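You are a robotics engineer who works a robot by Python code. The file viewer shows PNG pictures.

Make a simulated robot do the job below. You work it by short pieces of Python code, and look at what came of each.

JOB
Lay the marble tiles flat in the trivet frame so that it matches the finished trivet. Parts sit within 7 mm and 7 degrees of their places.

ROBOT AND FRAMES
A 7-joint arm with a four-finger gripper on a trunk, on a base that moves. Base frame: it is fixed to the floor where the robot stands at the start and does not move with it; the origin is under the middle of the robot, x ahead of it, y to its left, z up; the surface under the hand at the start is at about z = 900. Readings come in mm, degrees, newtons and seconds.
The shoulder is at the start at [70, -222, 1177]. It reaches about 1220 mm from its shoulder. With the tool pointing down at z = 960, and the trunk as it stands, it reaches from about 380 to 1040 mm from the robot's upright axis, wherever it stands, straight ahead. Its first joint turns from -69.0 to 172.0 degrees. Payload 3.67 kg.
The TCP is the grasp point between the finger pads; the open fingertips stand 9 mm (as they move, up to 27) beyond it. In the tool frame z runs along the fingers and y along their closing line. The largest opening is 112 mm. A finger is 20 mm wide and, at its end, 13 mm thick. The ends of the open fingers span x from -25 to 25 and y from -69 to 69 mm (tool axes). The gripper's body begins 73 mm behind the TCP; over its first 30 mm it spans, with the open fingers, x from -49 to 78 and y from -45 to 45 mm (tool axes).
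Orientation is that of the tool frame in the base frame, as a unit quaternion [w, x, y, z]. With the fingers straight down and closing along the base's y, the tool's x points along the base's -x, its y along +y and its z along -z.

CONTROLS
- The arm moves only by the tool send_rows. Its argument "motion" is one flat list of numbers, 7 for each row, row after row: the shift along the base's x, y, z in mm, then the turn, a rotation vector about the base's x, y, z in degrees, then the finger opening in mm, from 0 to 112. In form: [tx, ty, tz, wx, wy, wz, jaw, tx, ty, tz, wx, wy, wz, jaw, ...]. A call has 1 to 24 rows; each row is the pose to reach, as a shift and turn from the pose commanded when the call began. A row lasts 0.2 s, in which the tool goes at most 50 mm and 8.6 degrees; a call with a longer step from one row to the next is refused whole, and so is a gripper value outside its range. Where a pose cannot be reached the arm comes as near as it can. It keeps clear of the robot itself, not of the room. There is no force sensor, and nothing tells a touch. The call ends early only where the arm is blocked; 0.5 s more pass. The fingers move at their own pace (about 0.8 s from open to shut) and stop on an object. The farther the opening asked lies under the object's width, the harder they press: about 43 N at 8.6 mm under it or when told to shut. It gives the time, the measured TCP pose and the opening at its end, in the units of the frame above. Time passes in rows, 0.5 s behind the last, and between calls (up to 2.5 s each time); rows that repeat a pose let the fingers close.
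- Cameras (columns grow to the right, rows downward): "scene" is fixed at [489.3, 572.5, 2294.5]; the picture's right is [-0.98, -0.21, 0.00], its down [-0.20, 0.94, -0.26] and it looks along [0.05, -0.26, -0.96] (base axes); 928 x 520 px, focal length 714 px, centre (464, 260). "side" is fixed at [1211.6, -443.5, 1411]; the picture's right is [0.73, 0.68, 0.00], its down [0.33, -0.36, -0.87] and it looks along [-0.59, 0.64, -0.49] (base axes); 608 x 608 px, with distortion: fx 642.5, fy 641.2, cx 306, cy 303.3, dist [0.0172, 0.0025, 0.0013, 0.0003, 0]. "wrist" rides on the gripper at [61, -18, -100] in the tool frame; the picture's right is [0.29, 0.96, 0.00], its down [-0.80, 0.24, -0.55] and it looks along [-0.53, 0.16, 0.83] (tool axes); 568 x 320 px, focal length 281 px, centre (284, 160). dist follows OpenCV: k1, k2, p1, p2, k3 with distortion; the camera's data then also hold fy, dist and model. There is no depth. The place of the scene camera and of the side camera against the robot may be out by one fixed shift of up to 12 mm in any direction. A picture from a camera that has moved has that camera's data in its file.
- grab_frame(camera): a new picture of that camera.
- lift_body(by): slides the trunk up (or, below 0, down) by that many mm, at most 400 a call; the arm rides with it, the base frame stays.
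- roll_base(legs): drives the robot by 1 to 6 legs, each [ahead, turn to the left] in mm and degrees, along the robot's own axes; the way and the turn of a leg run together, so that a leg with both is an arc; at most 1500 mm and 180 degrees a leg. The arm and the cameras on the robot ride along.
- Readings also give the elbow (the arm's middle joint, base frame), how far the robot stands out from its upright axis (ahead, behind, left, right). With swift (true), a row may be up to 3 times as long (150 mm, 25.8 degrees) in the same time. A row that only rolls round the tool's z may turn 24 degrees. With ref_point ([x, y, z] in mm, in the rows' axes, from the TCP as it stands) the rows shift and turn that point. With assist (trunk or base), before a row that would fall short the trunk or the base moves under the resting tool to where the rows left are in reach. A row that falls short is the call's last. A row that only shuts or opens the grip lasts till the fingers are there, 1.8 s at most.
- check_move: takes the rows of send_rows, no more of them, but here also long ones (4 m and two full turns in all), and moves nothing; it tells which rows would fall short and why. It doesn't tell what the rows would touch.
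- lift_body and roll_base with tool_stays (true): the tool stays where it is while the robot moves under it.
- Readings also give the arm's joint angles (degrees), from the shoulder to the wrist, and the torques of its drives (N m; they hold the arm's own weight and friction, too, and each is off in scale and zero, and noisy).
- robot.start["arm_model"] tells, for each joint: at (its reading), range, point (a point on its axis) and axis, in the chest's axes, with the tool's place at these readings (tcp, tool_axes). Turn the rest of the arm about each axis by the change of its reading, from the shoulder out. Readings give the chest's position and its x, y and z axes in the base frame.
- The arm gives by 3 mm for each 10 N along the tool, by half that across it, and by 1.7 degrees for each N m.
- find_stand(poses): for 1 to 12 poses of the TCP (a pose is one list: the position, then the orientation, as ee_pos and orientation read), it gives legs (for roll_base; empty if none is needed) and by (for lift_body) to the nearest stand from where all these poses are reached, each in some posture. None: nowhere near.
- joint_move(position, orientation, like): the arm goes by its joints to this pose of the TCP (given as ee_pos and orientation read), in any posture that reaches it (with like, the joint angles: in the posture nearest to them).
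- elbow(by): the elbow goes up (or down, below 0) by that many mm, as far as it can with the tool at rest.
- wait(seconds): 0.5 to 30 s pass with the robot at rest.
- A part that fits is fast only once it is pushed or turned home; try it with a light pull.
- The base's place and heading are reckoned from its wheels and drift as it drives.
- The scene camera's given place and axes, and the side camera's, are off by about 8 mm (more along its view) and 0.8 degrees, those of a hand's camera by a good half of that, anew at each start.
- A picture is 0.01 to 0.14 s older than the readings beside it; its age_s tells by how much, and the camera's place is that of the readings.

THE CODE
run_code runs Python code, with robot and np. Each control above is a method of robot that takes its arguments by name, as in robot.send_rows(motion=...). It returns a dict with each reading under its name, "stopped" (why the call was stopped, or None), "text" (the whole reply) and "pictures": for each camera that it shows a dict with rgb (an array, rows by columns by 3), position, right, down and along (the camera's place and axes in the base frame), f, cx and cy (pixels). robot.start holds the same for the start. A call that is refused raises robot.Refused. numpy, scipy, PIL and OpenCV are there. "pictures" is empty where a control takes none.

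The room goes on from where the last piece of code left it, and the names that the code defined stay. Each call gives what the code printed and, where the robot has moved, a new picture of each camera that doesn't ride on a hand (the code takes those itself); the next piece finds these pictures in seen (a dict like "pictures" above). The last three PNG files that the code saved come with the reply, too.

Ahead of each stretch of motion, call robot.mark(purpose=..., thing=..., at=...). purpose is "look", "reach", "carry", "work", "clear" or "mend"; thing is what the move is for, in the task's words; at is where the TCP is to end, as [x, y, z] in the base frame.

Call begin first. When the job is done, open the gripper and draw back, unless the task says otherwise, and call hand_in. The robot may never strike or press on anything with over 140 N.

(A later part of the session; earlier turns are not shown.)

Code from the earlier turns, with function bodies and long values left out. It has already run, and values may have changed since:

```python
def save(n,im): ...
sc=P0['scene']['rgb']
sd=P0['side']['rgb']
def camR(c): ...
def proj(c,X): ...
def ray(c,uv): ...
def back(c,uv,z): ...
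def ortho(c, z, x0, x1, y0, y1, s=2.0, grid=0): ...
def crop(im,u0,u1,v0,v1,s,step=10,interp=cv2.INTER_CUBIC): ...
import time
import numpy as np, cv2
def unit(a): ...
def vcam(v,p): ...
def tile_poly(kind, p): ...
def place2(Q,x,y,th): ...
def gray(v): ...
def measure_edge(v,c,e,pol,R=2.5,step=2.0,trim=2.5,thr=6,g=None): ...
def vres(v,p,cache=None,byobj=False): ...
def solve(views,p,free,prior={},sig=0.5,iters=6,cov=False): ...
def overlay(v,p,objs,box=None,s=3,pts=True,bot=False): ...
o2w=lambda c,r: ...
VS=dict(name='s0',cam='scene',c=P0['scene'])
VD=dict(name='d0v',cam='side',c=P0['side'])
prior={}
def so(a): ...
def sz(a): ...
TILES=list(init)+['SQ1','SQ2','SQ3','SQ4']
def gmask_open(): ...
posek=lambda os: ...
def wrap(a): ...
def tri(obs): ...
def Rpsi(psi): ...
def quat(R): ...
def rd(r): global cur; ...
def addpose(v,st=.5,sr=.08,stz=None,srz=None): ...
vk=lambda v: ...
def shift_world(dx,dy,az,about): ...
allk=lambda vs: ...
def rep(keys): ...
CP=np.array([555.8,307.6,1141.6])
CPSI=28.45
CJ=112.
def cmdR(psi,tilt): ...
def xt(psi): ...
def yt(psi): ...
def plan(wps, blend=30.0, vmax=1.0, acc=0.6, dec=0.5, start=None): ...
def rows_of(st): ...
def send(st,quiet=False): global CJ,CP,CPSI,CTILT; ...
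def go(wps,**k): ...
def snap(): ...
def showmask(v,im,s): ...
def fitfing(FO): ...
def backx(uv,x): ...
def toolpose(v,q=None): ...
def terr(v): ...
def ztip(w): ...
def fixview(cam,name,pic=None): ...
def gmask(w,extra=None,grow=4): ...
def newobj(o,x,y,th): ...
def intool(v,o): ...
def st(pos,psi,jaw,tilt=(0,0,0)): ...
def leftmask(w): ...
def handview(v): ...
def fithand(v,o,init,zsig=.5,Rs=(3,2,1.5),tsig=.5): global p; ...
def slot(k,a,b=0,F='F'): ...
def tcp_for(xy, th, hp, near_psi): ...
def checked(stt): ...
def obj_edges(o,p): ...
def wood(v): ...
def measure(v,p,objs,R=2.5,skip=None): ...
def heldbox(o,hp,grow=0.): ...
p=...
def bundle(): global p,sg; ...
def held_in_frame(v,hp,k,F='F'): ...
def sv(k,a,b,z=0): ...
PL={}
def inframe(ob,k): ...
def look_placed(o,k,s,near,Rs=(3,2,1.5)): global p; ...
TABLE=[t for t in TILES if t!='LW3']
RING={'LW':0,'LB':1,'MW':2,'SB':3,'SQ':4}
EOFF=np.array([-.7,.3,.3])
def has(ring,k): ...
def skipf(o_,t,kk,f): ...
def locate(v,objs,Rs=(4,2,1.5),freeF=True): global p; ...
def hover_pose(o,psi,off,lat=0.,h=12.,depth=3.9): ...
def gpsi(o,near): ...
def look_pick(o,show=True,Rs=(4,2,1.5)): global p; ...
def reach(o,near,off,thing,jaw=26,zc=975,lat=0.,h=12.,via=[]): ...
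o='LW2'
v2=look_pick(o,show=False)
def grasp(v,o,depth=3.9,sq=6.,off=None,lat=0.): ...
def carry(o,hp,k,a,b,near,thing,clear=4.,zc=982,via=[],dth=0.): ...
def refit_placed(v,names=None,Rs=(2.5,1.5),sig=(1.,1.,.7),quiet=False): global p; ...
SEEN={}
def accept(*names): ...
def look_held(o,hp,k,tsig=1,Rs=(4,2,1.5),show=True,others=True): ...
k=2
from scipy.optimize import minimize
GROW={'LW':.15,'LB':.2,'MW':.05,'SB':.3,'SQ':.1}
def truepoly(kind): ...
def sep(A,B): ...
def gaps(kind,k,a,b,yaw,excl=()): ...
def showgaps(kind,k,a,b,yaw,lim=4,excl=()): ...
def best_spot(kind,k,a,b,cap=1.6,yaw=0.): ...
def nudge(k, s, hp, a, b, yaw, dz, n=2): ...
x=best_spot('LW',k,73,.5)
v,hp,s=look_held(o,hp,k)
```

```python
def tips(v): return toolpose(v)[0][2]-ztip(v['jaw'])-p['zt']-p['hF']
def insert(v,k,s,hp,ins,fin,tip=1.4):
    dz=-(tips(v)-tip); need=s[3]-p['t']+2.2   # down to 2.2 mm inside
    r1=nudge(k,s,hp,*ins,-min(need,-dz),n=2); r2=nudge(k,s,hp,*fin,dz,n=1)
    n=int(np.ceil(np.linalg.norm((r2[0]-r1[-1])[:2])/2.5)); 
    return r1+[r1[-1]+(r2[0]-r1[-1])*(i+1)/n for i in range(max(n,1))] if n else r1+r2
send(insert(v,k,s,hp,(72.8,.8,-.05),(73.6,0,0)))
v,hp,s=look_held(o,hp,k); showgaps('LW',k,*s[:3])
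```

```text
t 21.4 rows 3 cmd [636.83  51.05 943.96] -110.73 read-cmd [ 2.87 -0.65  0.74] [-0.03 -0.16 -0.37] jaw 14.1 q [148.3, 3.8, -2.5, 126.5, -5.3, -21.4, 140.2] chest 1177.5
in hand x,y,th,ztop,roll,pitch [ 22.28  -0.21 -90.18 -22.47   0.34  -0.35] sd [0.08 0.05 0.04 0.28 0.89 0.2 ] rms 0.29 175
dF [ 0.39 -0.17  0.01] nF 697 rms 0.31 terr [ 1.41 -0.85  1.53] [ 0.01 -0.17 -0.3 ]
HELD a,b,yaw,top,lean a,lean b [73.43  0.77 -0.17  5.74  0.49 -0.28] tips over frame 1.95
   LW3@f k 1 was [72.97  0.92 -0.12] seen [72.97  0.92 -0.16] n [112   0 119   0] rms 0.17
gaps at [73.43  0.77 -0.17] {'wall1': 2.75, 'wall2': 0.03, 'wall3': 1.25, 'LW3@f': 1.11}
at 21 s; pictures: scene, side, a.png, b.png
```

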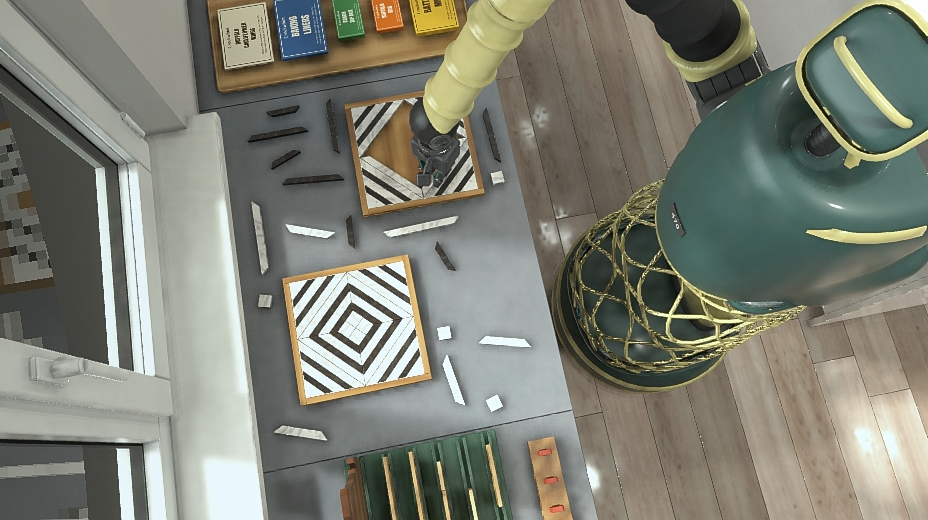

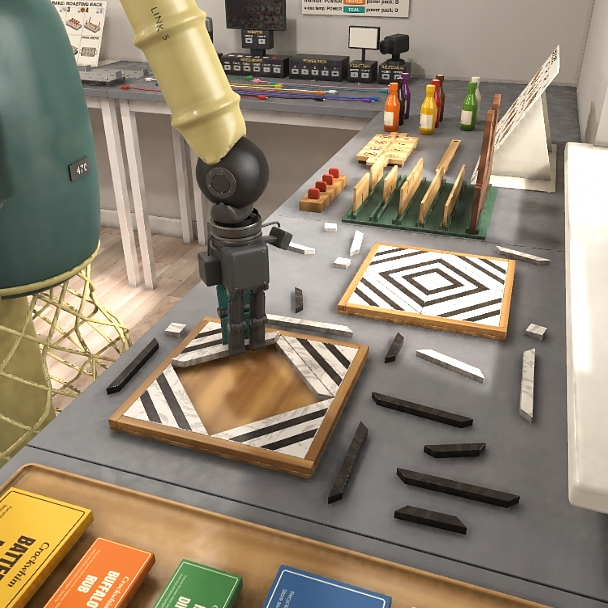

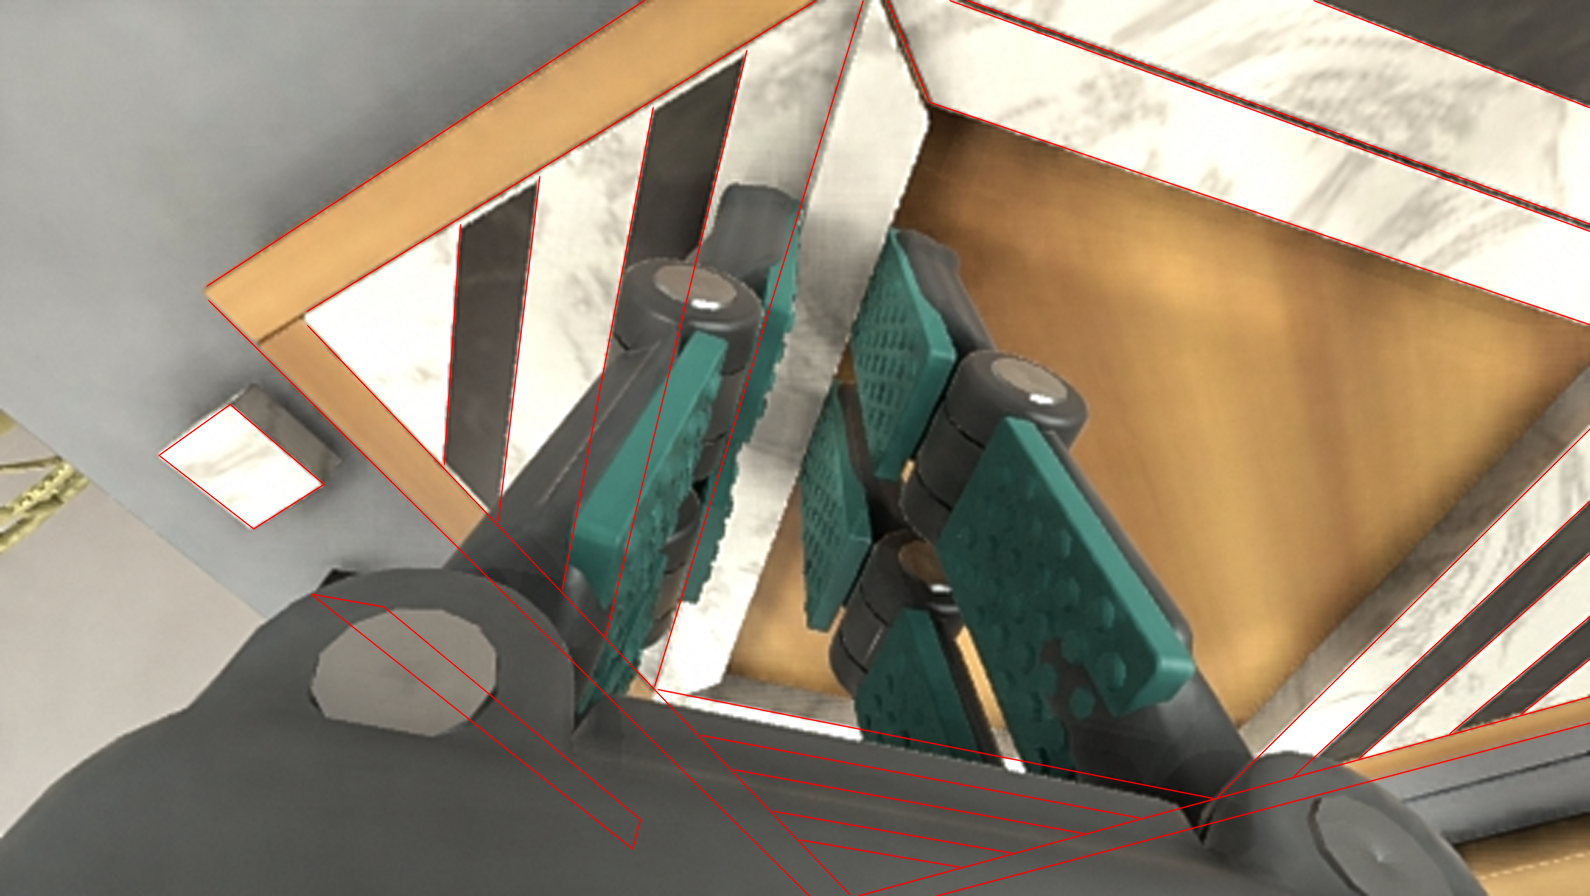

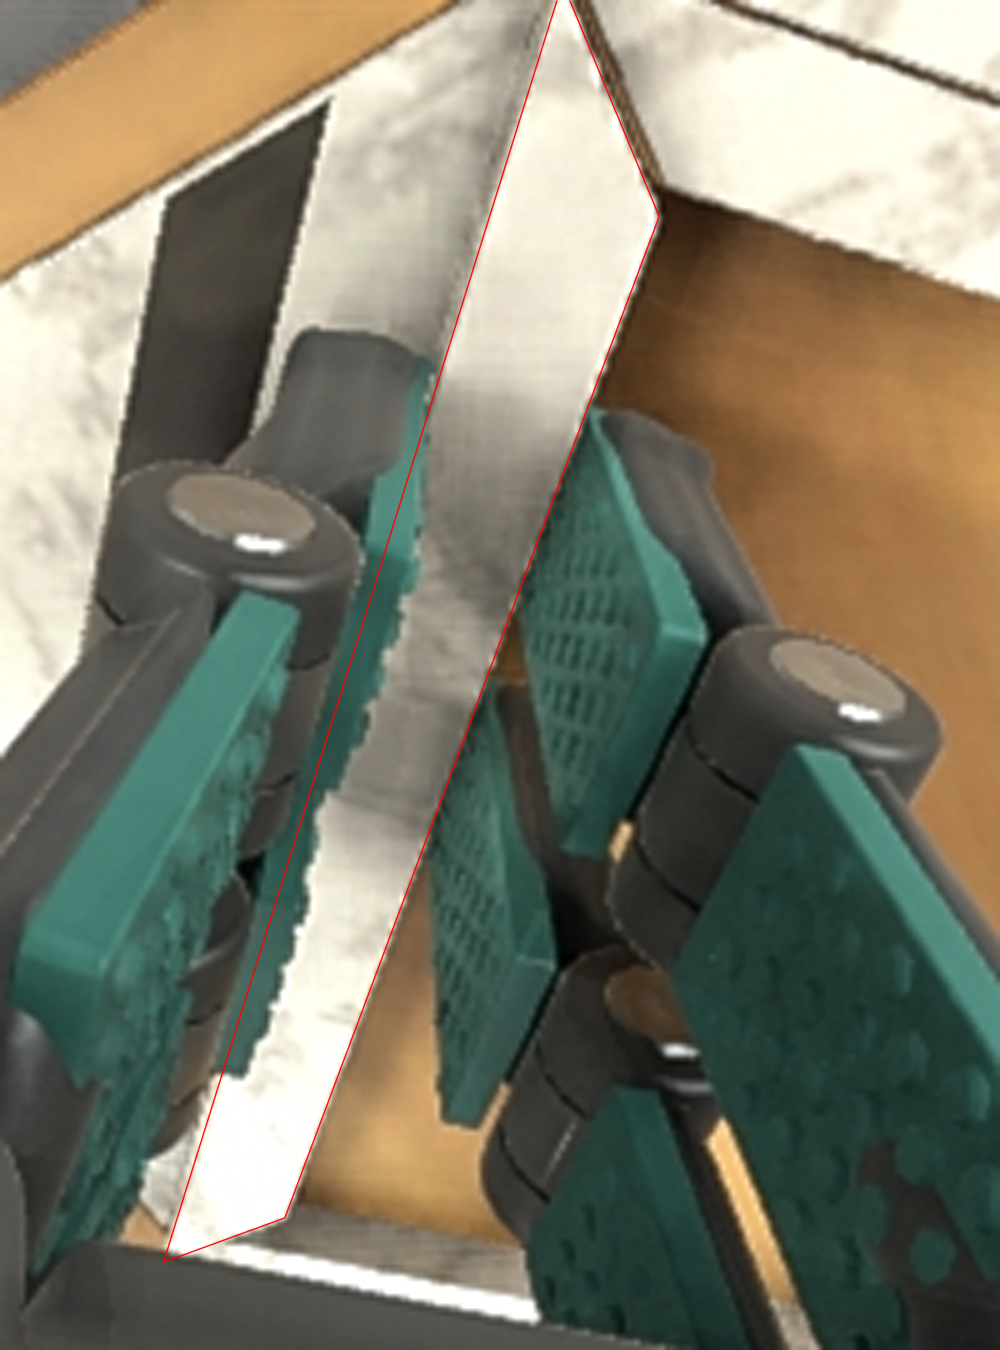

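```python
def release(o,k,thing,pre=[],w=None):
    if len(pre): send(pre,quiet=True)
    w=w or p[o[:2]+'.w']
    robot.mark(purpose='clear',thing=thing,at=[float(a) for a in CP+[0,0,12]])
    send([st(CP,CPSI,w+8),st(CP+[0,0,4],CPSI,w+11),st(CP+[0,0,12],CPSI,w+14)])
def look_placed(o,k,s,Rs=(4,2,1.5),new=True):
    global p
    v=snap(); v['mask']=gmask(v['jaw'],grow=2)
    ob=o.split('@')[0]+'@f'
    if new: xy,th=slot(k,s[0],s[1]); newobj(ob,*xy,th+s[2]); PL[ob]=k
    dF=locate(v,['F']+TABLE,Rs); r=vres(v,p,byobj=True); print('dF',dF,'nF',len(r['F']),'rms',round(np.std(r['F']),2),'terr',*terr(v))
    refit_placed(v,[ob],Rs=(3,2,1.5),sig=(2,2,2))
    if ob in SEEN: accept(ob)
    refit_placed(v,[q for q in PL if q!=ob] or [ob])
    showgaps(o[:2],k,*inframe(ob,k),excl=[ob])
    save('a.png',overlay(v,p,['F']+list(PL),None,2.8,pts=False)); save('b.png',frameview(v))
    return v
def frameview(v,half=90,s=6,z=0,lines=False):
    # rectified in the frame's own axes: side 0 up, side 1 left
    c=vcam(v,p); g=half-(np.arange(int(2*half*s))+.5)/s; A,B=np.meshgrid(g,g,indexing='ij')
    XY=place2(np.stack([A,B],-1),p['F.x'],p['F.y'],p['F.th']); uv=proj(c,np.dstack([XY,np.full_like(A,p['zt']+p['hF']+z)])).astype(np.float32)
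    im=cv2.remap(v['c']['rgb'],uv[...,0]-.5,uv[...,1]-.5,cv2.INTER_CUBIC)
    if lines:
        for q in PL:
            Q=place2(tile_poly(q[:2],p),p[q+'.x']-p['F.x'],p[q+'.y']-p['F.y'],p[q+'.th']); Q=np.c_[Q@unit(p['F.th']+90),Q@unit(p['F.th'])]
            cv2.polylines(im,[np.round(((half-Q)*s-.5)*16).astype(np.int32)],True,(255,0,0),1,cv2.LINE_AA,4)
    return im
release(o,k,'long white marble tile',pre=nudge(k,s,hp,s[0],s[1]-1.8,s[2],-.4,n=1))
v=look_placed(o,k,(73.3,-.4,0))
```

```text
t 23.1 rows 3 cmd [637.48  52.73 955.56] -110.73 read-cmd [ 0.72 -0.63  0.74] [ 0.22  0.29 -0.46] jaw 27.7 q [149.4, 3.8, -2.3, 126.2, -4.8, -23.3, 139.9] chest 1177.4
dF [ 0.36 -0.29  0.03] nF 631 rms 0.28 terr [ 0.22 -0.34  1.42] [ 0.11  0.3  -0.41]
   LW2@f k 2 was [73.3 -0.4  0. ] seen [73.17 -0.04 -0.16] n [119   9  96  17] rms 0.18
   LW3@f k 1 was [72.97  0.92 -0.12] seen [72.95  0.39 -0.2 ] n [118  16 115   4] rms 0.19
gaps at [73.17 -0.04 -0.16] {'wall1': 1.94, 'wall2': 0.31, 'wall3': 2.05, 'LW3@f': 0.37}
at 23 s; pictures: scene, side, a.png, b.png
```

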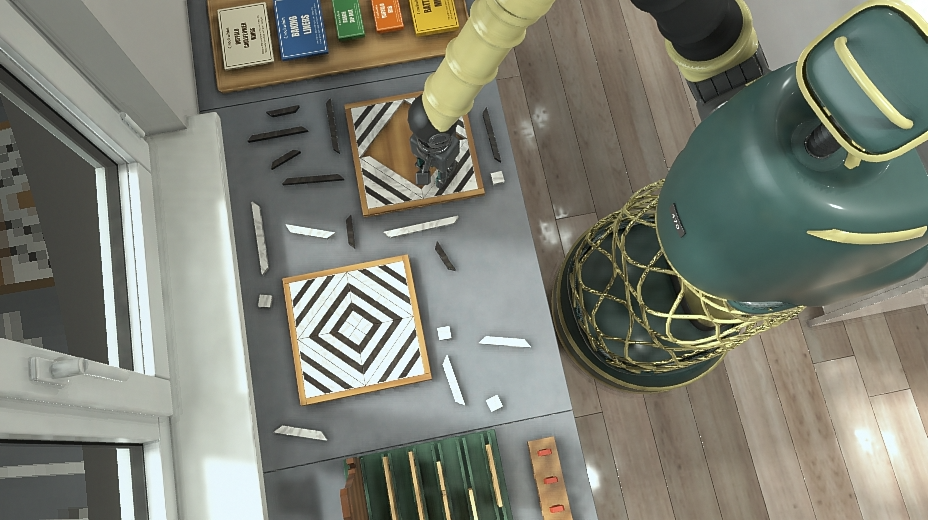

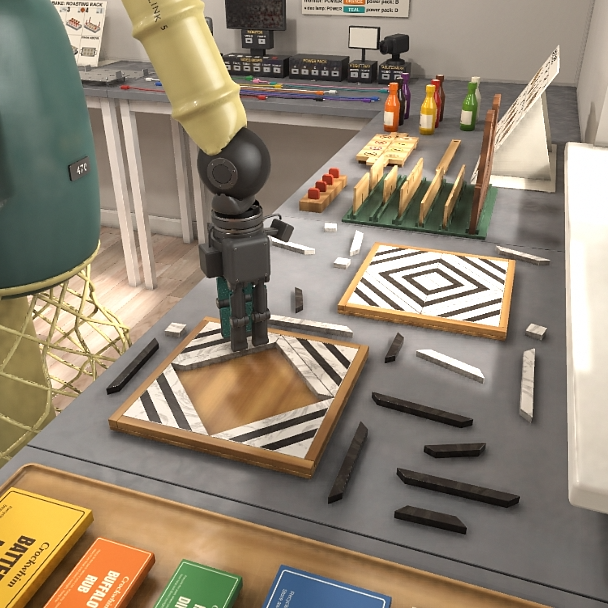

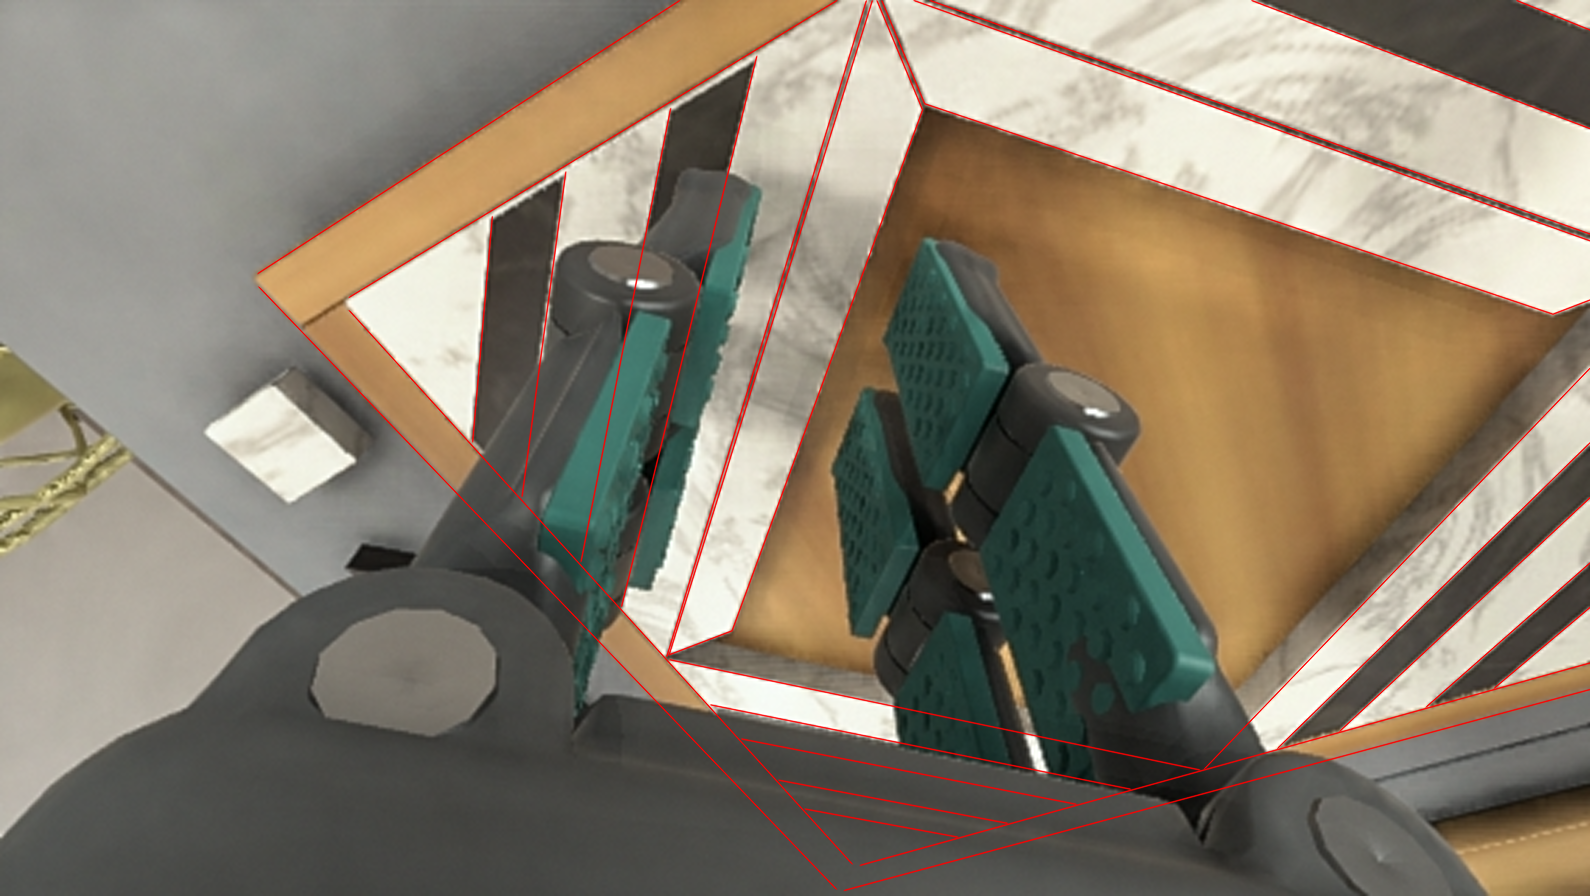

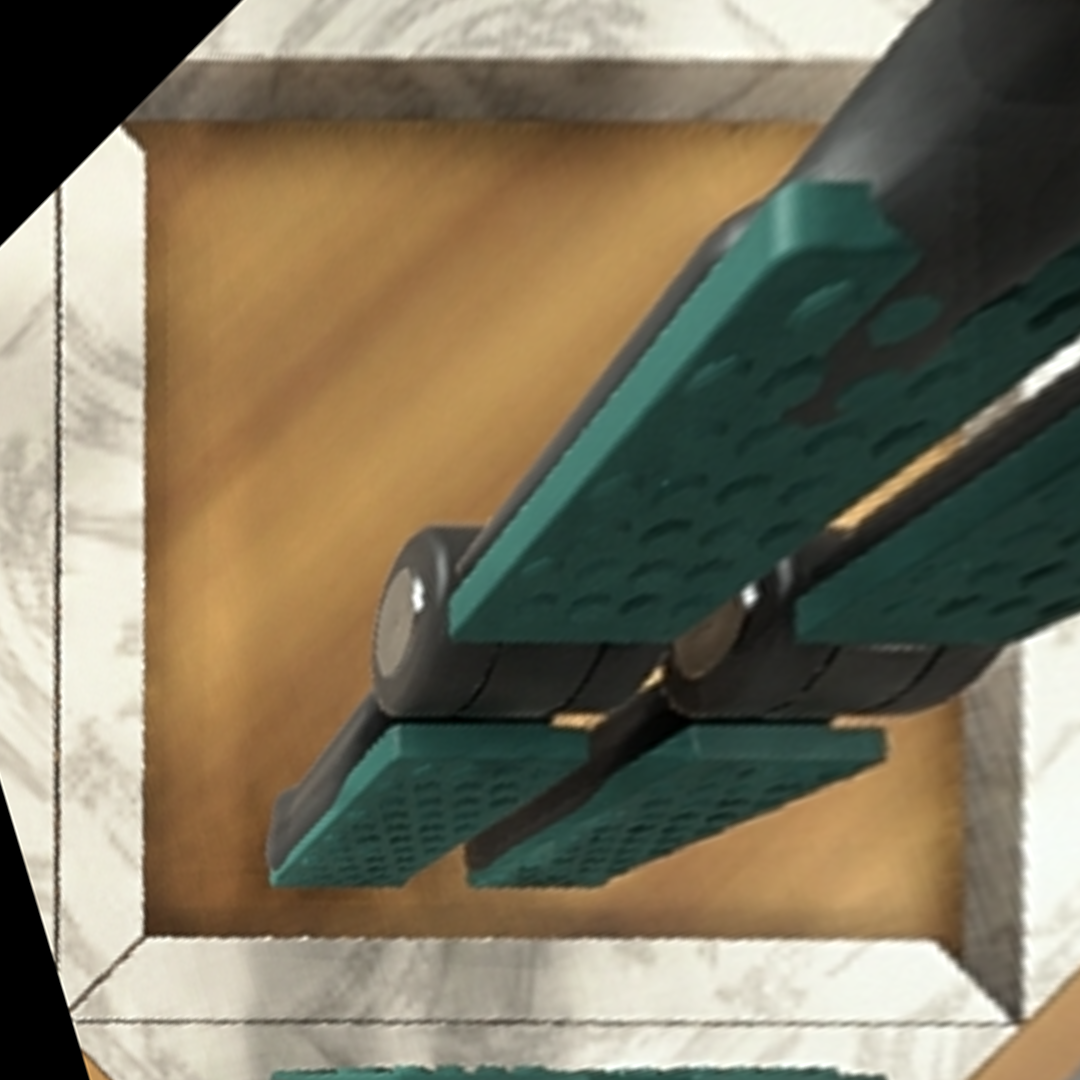

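```python
accept('LW3@f')
cs,cd=vcam(VS,p),vcam(VD,p)
def edgepts(im,rows,u0f,pol):
    g=im.astype(float).mean(2); out=[]
    for r_ in rows:
        u0=int(u0f(r_)); a=np.diff(g[r_-1:r_+2,u0-4:u0+5].mean(0))*pol; i=a.argmax()
        if 0<i<len(a)-1: out.append((u0-4+i+1+.5*(a[i-1]-a[i+1])/(a[i-1]-2*a[i]+a[i+1]),r_+.5))
    return np.array(out)
es=edgepts(sc,range(130,420,5),lambda r_:221+(r_-118)*(16.5/141),-1); ed=edgepts(sd,range(200,490,5),lambda r_:568-(490-r_)*.011,1)
def plane(c,e):
    d=ray(c,e); d/=np.linalg.norm(d,axis=1)[:,None]; n=np.linalg.svd(d)[2][-1]; print('line rms px',np.std(d@n)*c['f']); return n,n@c['position']
(n1,c1),(n2,c2)=plane(cs,es),plane(cd,ed)
SILL=np.array([np.insert(np.linalg.solve([n1[[0,2]],n2[[0,2]]],[c1-n1[1]*y,c2-n2[1]*y]),1,y) for y in(100,600)]); print(SILL)
d=(SILL[1]-SILL[0])[:2]; d/=np.linalg.norm(d); ns=np.array([d[1],-d[0]])
for q in('LW4','SQ1','MW2'): print(q,(SILL[0,:2]-[p[q+'.x'],p[q+'.y']])@ns)
o='LW4'; reach(o,-66,22.5,'long white marble tile',jaw=22,zc=1000,h=38)
v=look_pick(o); c=vcam(v,p); im=overlay(v,p,TABLE,None,2.8,pts=False)
for dz in(0,26):
    L=np.array([SILL[0]+(SILL[1]-SILL[0])*t_+[0,0,dz] for t_ in np.linspace(0,.42,20)]); cv2.polylines(im,[(proj(c,L)*2.8).astype(np.int32)],False,(0,0,255),1)
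save('a.png',im)
```

```text
line rms px 0.13673806454773188
line rms px 0.13882855750324005
[[1068.92  100.    947.4 ]
 [ 845.43  600.    953.64]]
LW4 39.59190935302798
SQ1 32.89678168764257
MW2 67.18074395349976
t 26.0 rows 12 cmd [946.07 278.4  969.13] -65.19 read-cmd [ 2.13 -0.7   0.97] [ 0.06  0.1  -0.06] jaw 21.4 q [119.7, 6.4, 13.5, 61.8, -17.1, -59.9, 103.7] chest 1177.1
LW4 moved [ 0.35 -0.22 -0.05] n 136 rms 0.29 0.26 in tool [-21.33  -0.26  61.26] yaw err -0.02 terr [ 0.36 -1.03  1.23] [ 0.15 -0.03 -0.03] sd z 0.23
at 26 s; pictures: scene, side, a.png
```

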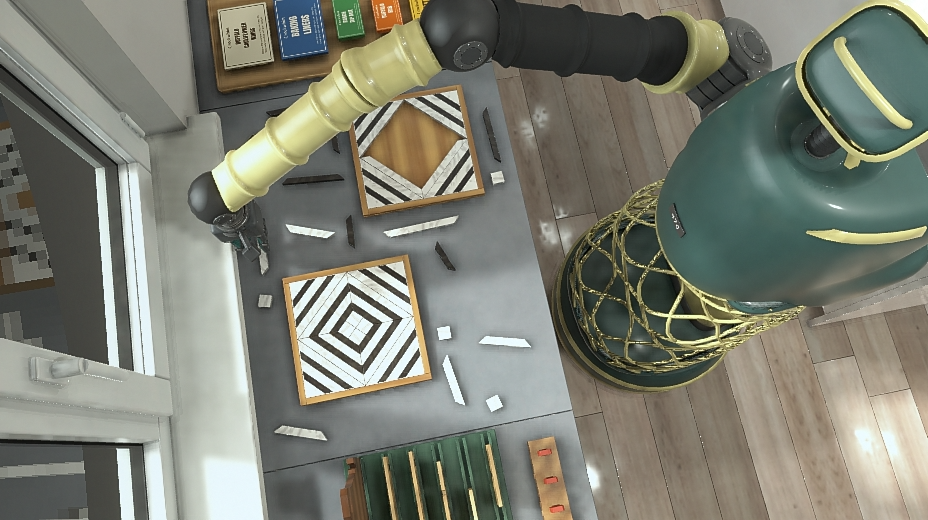

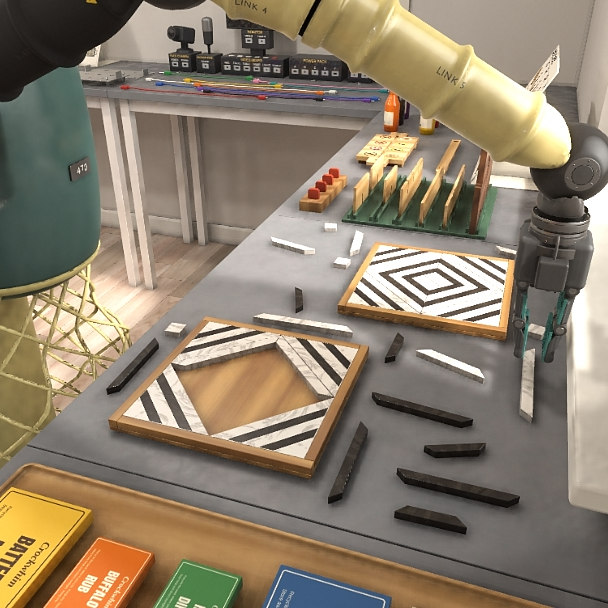

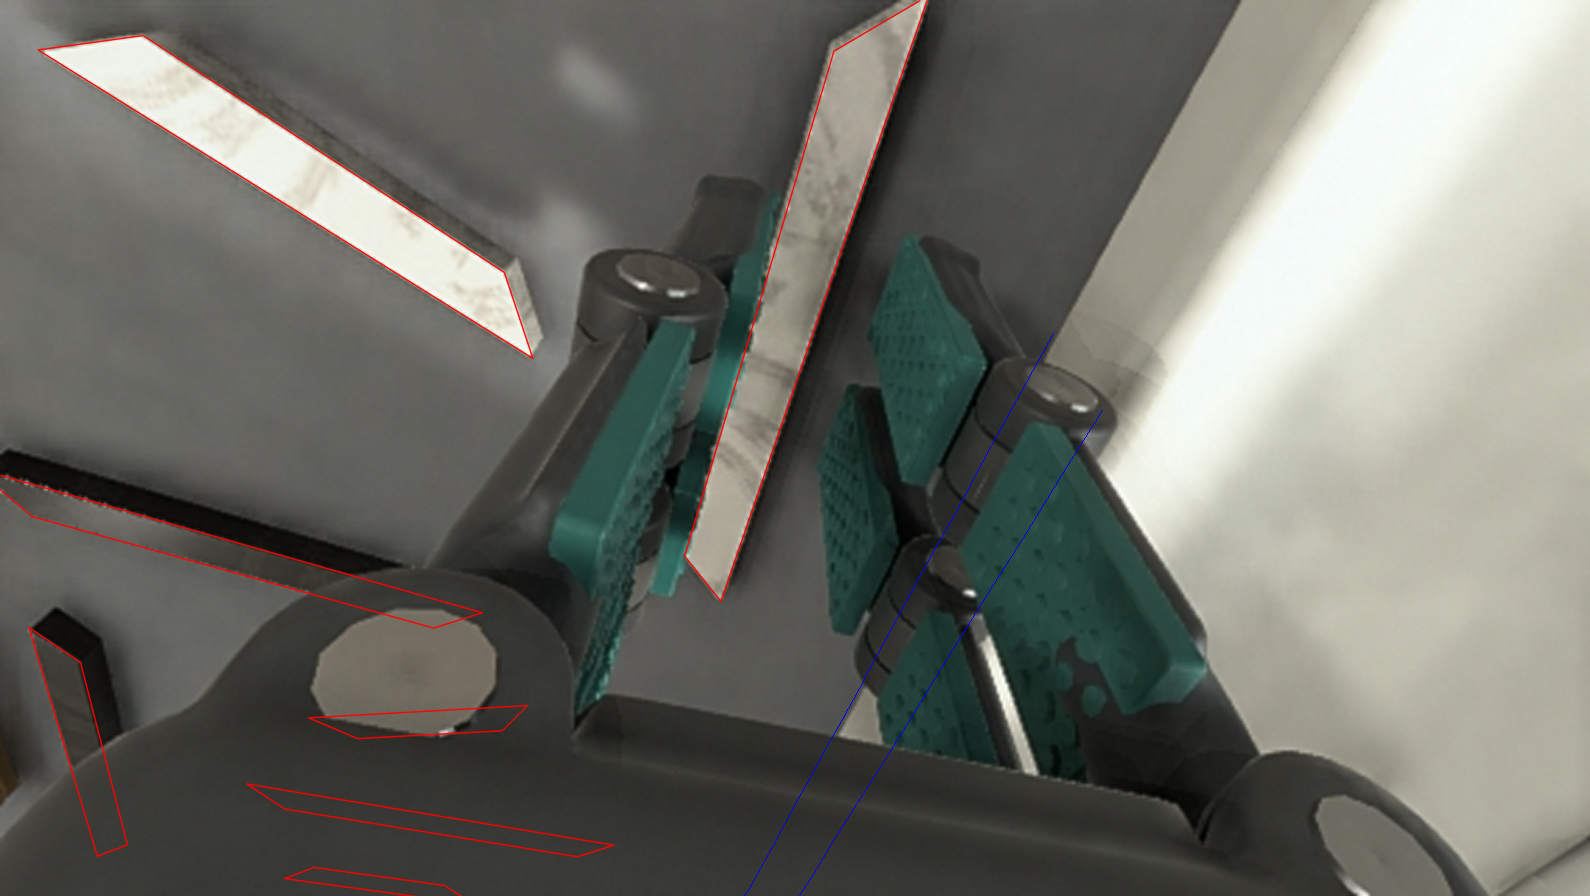

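```python
P_,R_=toolpose(v); im=seen['side']['rgb']; o_=crop(im,490,608,220,380,8,0); cd=vcam(VD,p)
for x_ in(-25,25):
  for yy,col in((32,(0,255,0)),(39.5,(255,0,0))):
    for sgn in(1,-1):
        q=(proj(cd,P_+np.array([[x_,sgn*yy,-50],[x_,sgn*yy,-10]])@R_.T)-[490,220])*8; cv2.line(o_,tuple(q[0].astype(int).tolist()),tuple(q[1].astype(int).tolist()),col,1)
save('a.png',o_)
```

```text
at 26 s; pictures: a.png
```

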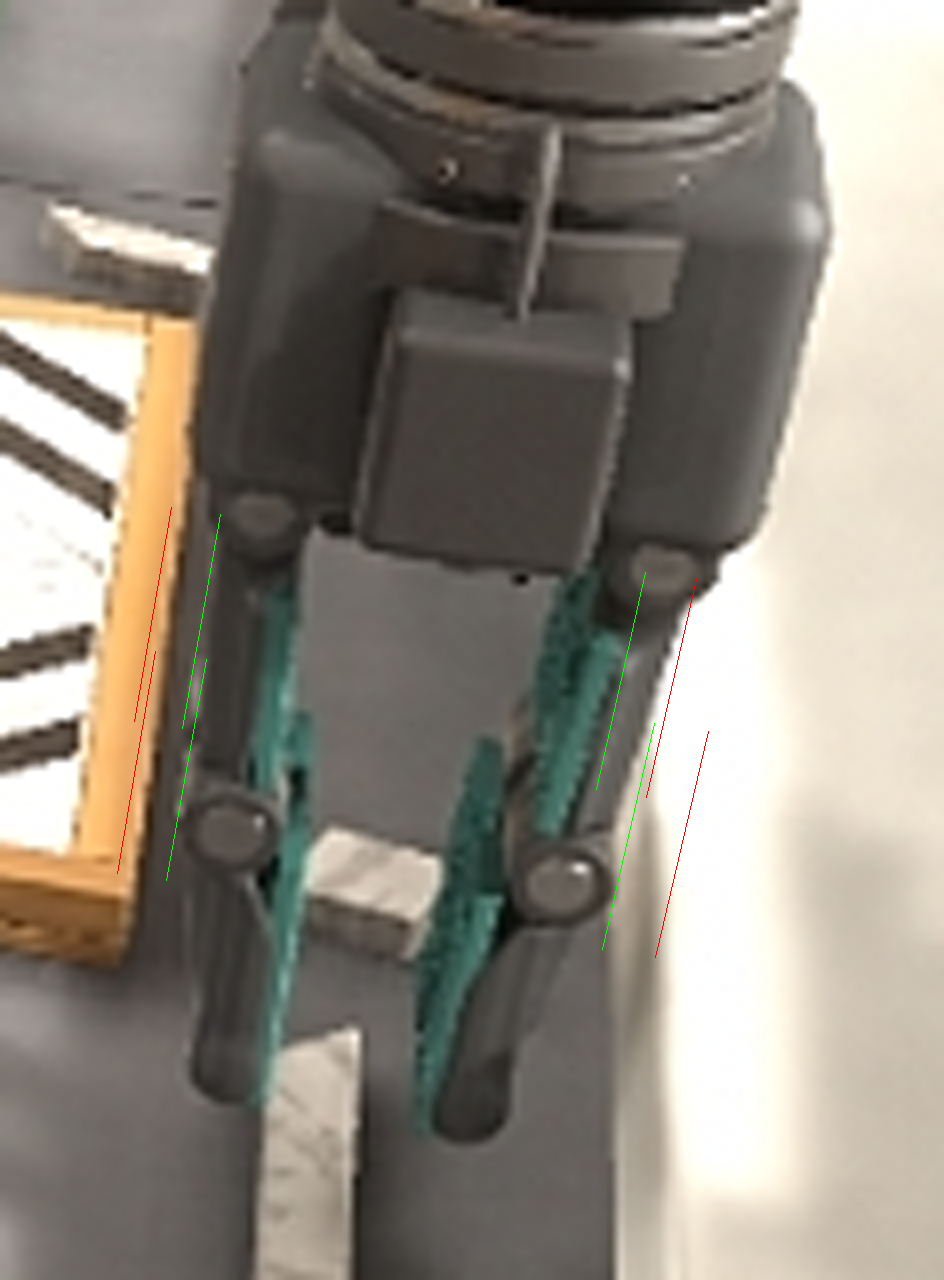

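```python
def grasp(v,o,depth=3.9,sq=6.,off=None,lat=0.,ez=None):
    w=p[o[:2]+'.w']+.3; c,a,_=intool(v,o); e,er=terr(v)
    ps=gpsi(o,CPSI)-er[2]; ez=max(e[2],.3*e[2]+.7*.5) if ez is None else ez
    dz=-(c[2]-(ztip(w)-depth))+(e[2]-ez)
    T=CP+(c[1]-lat)*yt(CPSI)+[0,0,dz]
    if off is not None: T=T+(c[0]+off)*xt(CPSI)
    rows=list(plan([(T,ps,min(CJ,w+8))],vmax=.4,acc=.3,dec=.13))+[st(T,ps,w-sq)]
    send(rows)
    th=wrap(p[o+'.th']-gpsi(o,ps))
    if abs(cur['gripper_width']-w)>1.5: raise RuntimeError('grip reads %s'%cur['gripper_width'])
    TABLE.remove(o)
    return np.array([-c[0] if off is None else off,0,th,-(ztip(w)-depth),0,0])
EOFF=np.array([0.,-.2,.6])
k=0; x=best_spot('LW',k,73,0)
hp=grasp(v,o,off=22); print(hp)
carry(o,hp,k,x[0],x[1],-111,'long white marble tile',clear=3.5)
v,hp,s=look_held(o,hp,k); showgaps('LW',k,*s[:3])
```

```text
gaps at [72.45 -0.77 -0.01] {'wall0': 1.23, 'wall1': 2.76, 'wall3': 1.23, 'LW3@f': 1.19}
t 27.7 rows 6 cmd [945.55 278.9  930.25] -65.22 read-cmd [ 1.45 -2.7  -0.25] [ 0.06  0.1  -0.03] jaw 14.0 q [117.3, 6.4, 13.5, 61.9, -17.7, -57.4, 104.1] chest 1174.1
[ 22.     0.    90.   -22.37   0.     0.  ]
t 30.7 rows 12 cmd [774.17  -2.15 952.03] -111.04 read-cmd [ 0.63 -0.05 -1.03] [0.   0.   0.01] jaw 14.0 q [143.6, 12.3, -7.8, 110.9, -9.9, -31.6, 134.1] chest 1175.8
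in hand x,y,th,ztop,roll,pitch [ 21.5   -0.38  89.78 -22.31   0.15  -0.35] sd [0.08 0.06 0.05 0.31 0.93 0.22] rms 0.36 169
dF [-0.24  0.45  0.01] nF 399 rms 0.35 terr [-0.04 -0.92 -0.39] [-0.16 -0.16  0.25]
HELD a,b,yaw,top,lean a,lean b [72.47 -0.99  0.03 12.11 -0.36  0.45] tips over frame 8.1
   LW3@f k 1 was [72.95  0.39 -0.2 ] seen [72.96  0.73 -0.14] n [ 0  0 26 16] rms 0.32
   LW2@f k 2 was [73.17 -0.04 -0.16] seen [73.07 -0.05  0.02] n [ 8  8 50  0] rms 0.27
gaps at [72.47 -0.99  0.03] {'wall0': 1.19, 'wall1': 2.98, 'wall3': 1.01, 'LW3@f': 1.32}
at 31 s; pictures: scene, side, a.png, b.png
```

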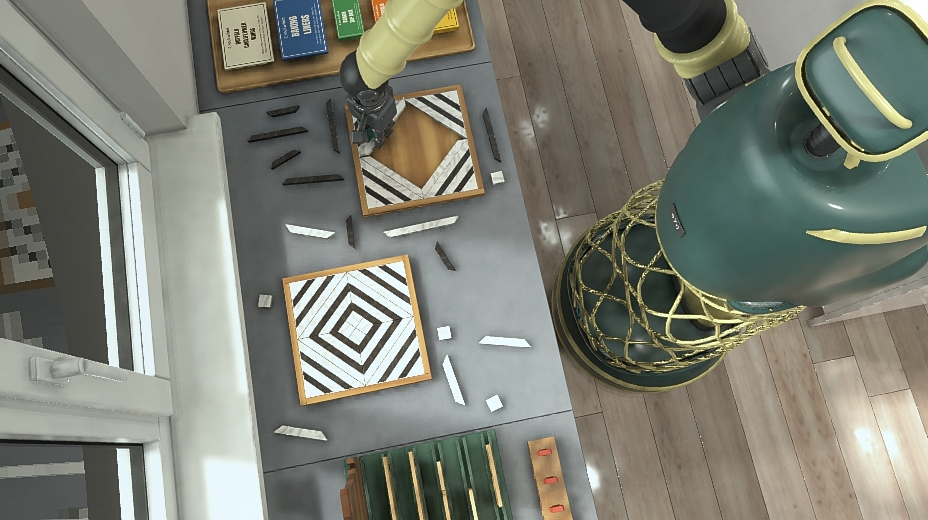

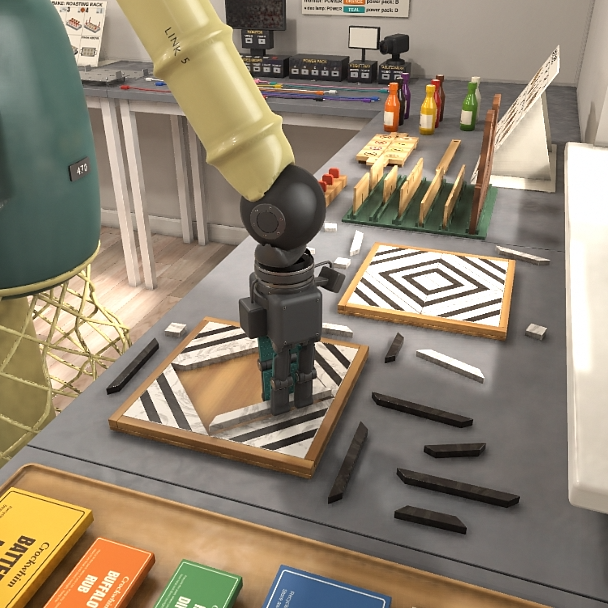

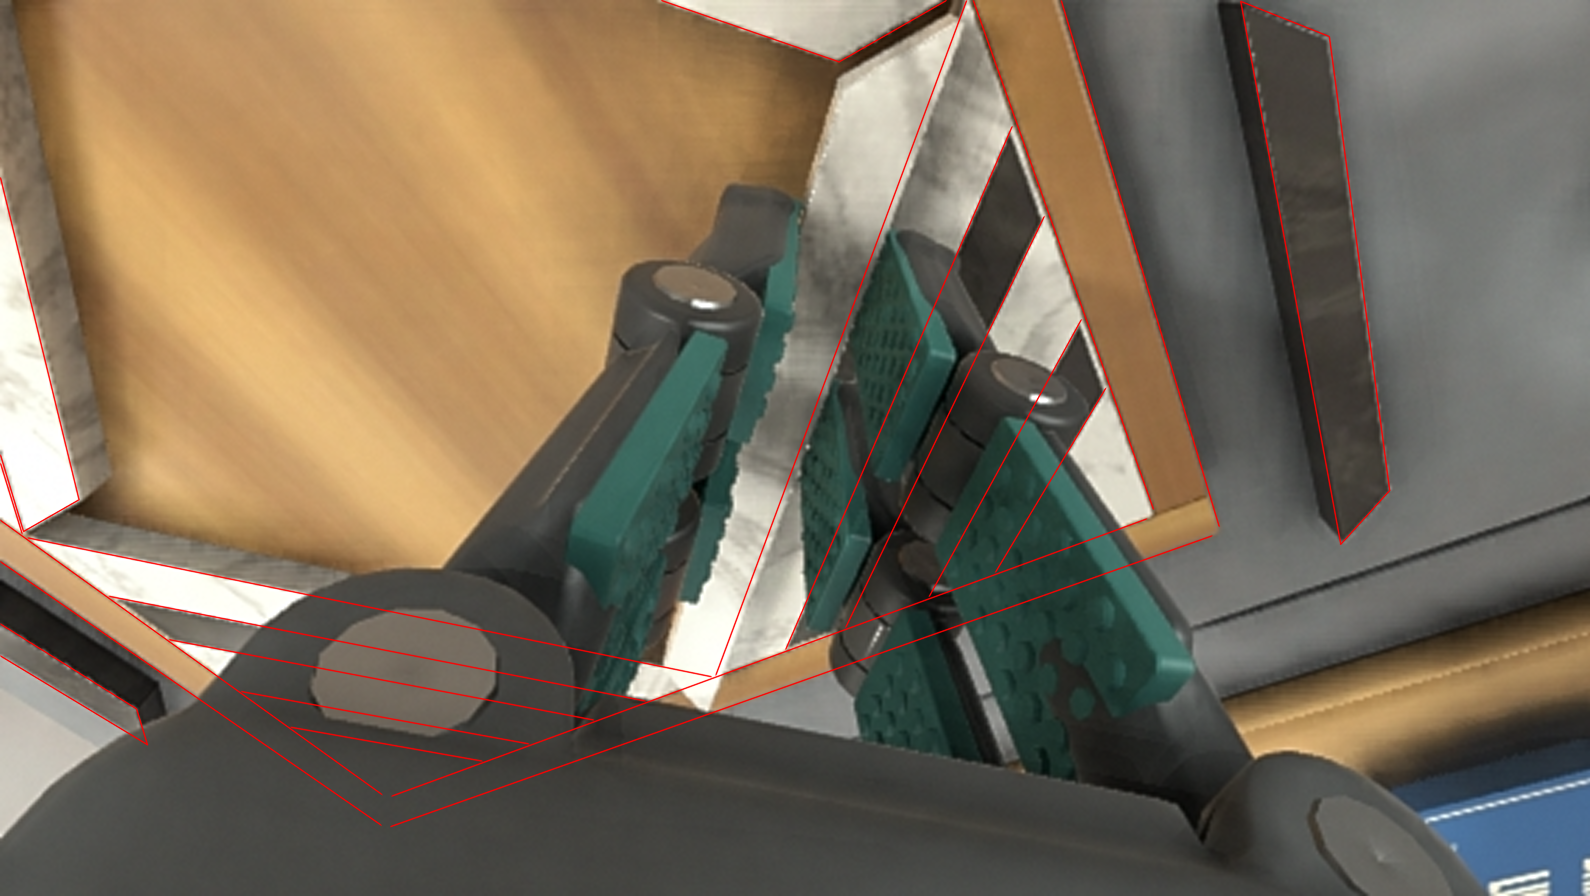

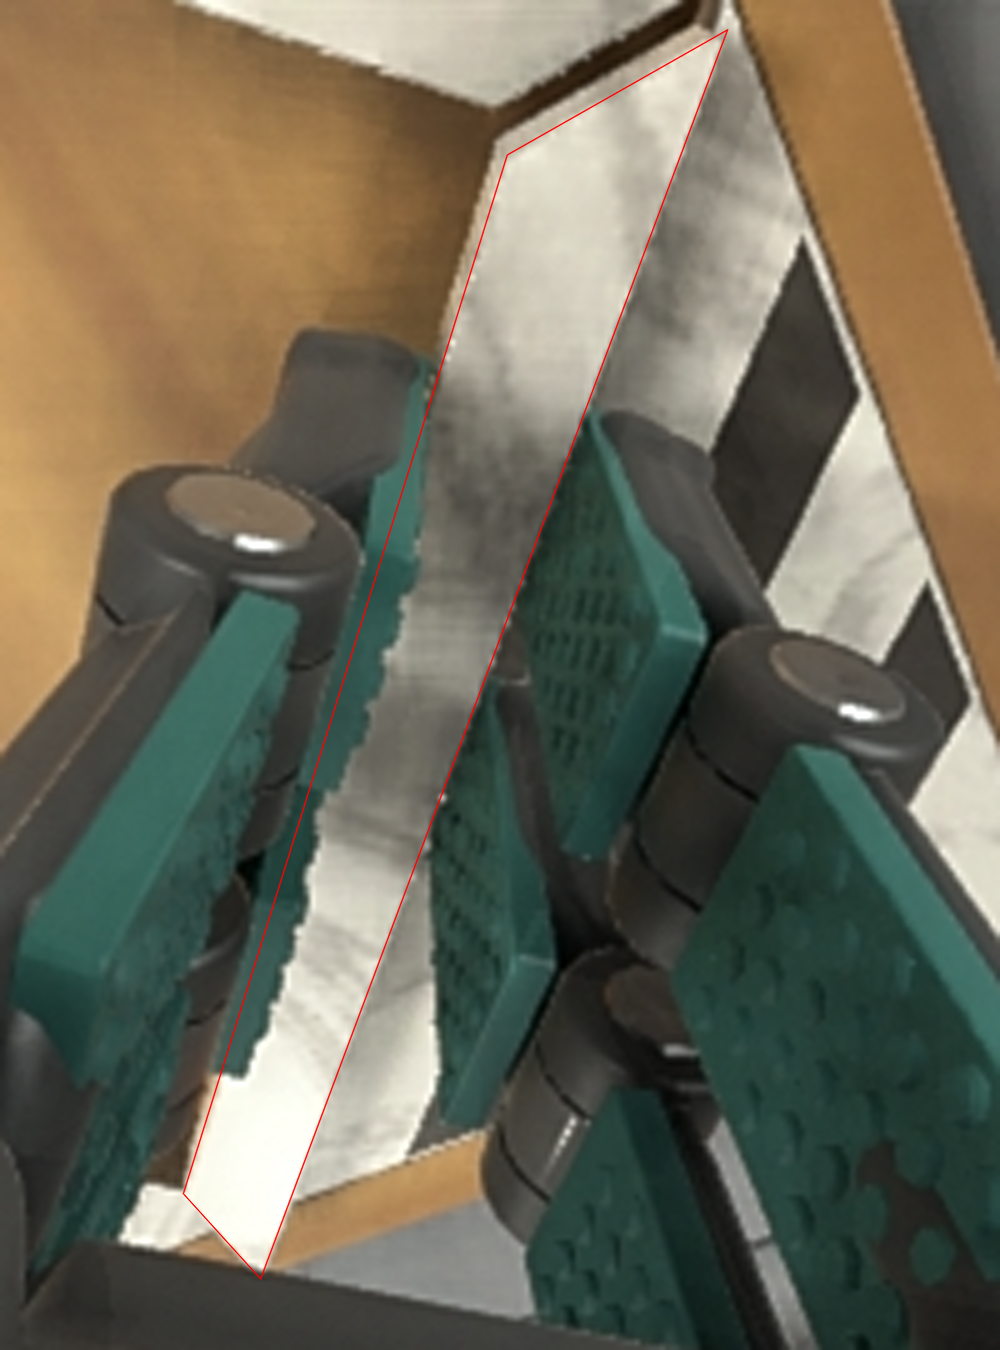

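```python
send(insert(v,k,s,hp,(72.45,-.8,0),(73.7,1.2,0),tip=1.0))
v,hp,s=look_held(o,hp,k); showgaps('LW',k,*s[:3])
```

```text
t 31.7 rows 3 cmd [776.12  -0.56 944.92] -111.07 read-cmd [-0.22 -0.14  0.08] [ 0.    0.   -0.03] jaw 14.0 q [142.9, 12.8, -7.3, 110.5, -11.0, -31.3, 135.2] chest 1175.9
in hand x,y,th,ztop,roll,pitch [ 21.5   -0.48  89.73 -22.09   0.24  -0.32] sd [0.08 0.05 0.05 0.29 0.91 0.22] rms 0.3 170
dF [ 0.04 -0.1  -0.01] nF 370 rms 0.38 terr [-0.02 -0.78  0.6 ] [-0.15 -0.1   0.16]
HELD a,b,yaw,top,lean a,lean b [73.52  1.33 -0.14  6.21 -0.39  0.42] tips over frame 1.98
   LW3@f k 1 was [72.95  0.39 -0.2 ] seen [72.83  0.39 -0.03] n [ 0  0 38  0] rms 0.35
   LW2@f k 2 was [73.17 -0.04 -0.16] seen [73.09  0.12 -0.13] n [ 0  7 29  0] rms 0.17
gaps at [73.52  1.33 -0.14] {'wall0': -0.02, 'wall1': 0.68, 'wall3': 3.31, 'LW3@f': 0.59}
at 32 s; pictures: scene, side, a.png, b.png
```

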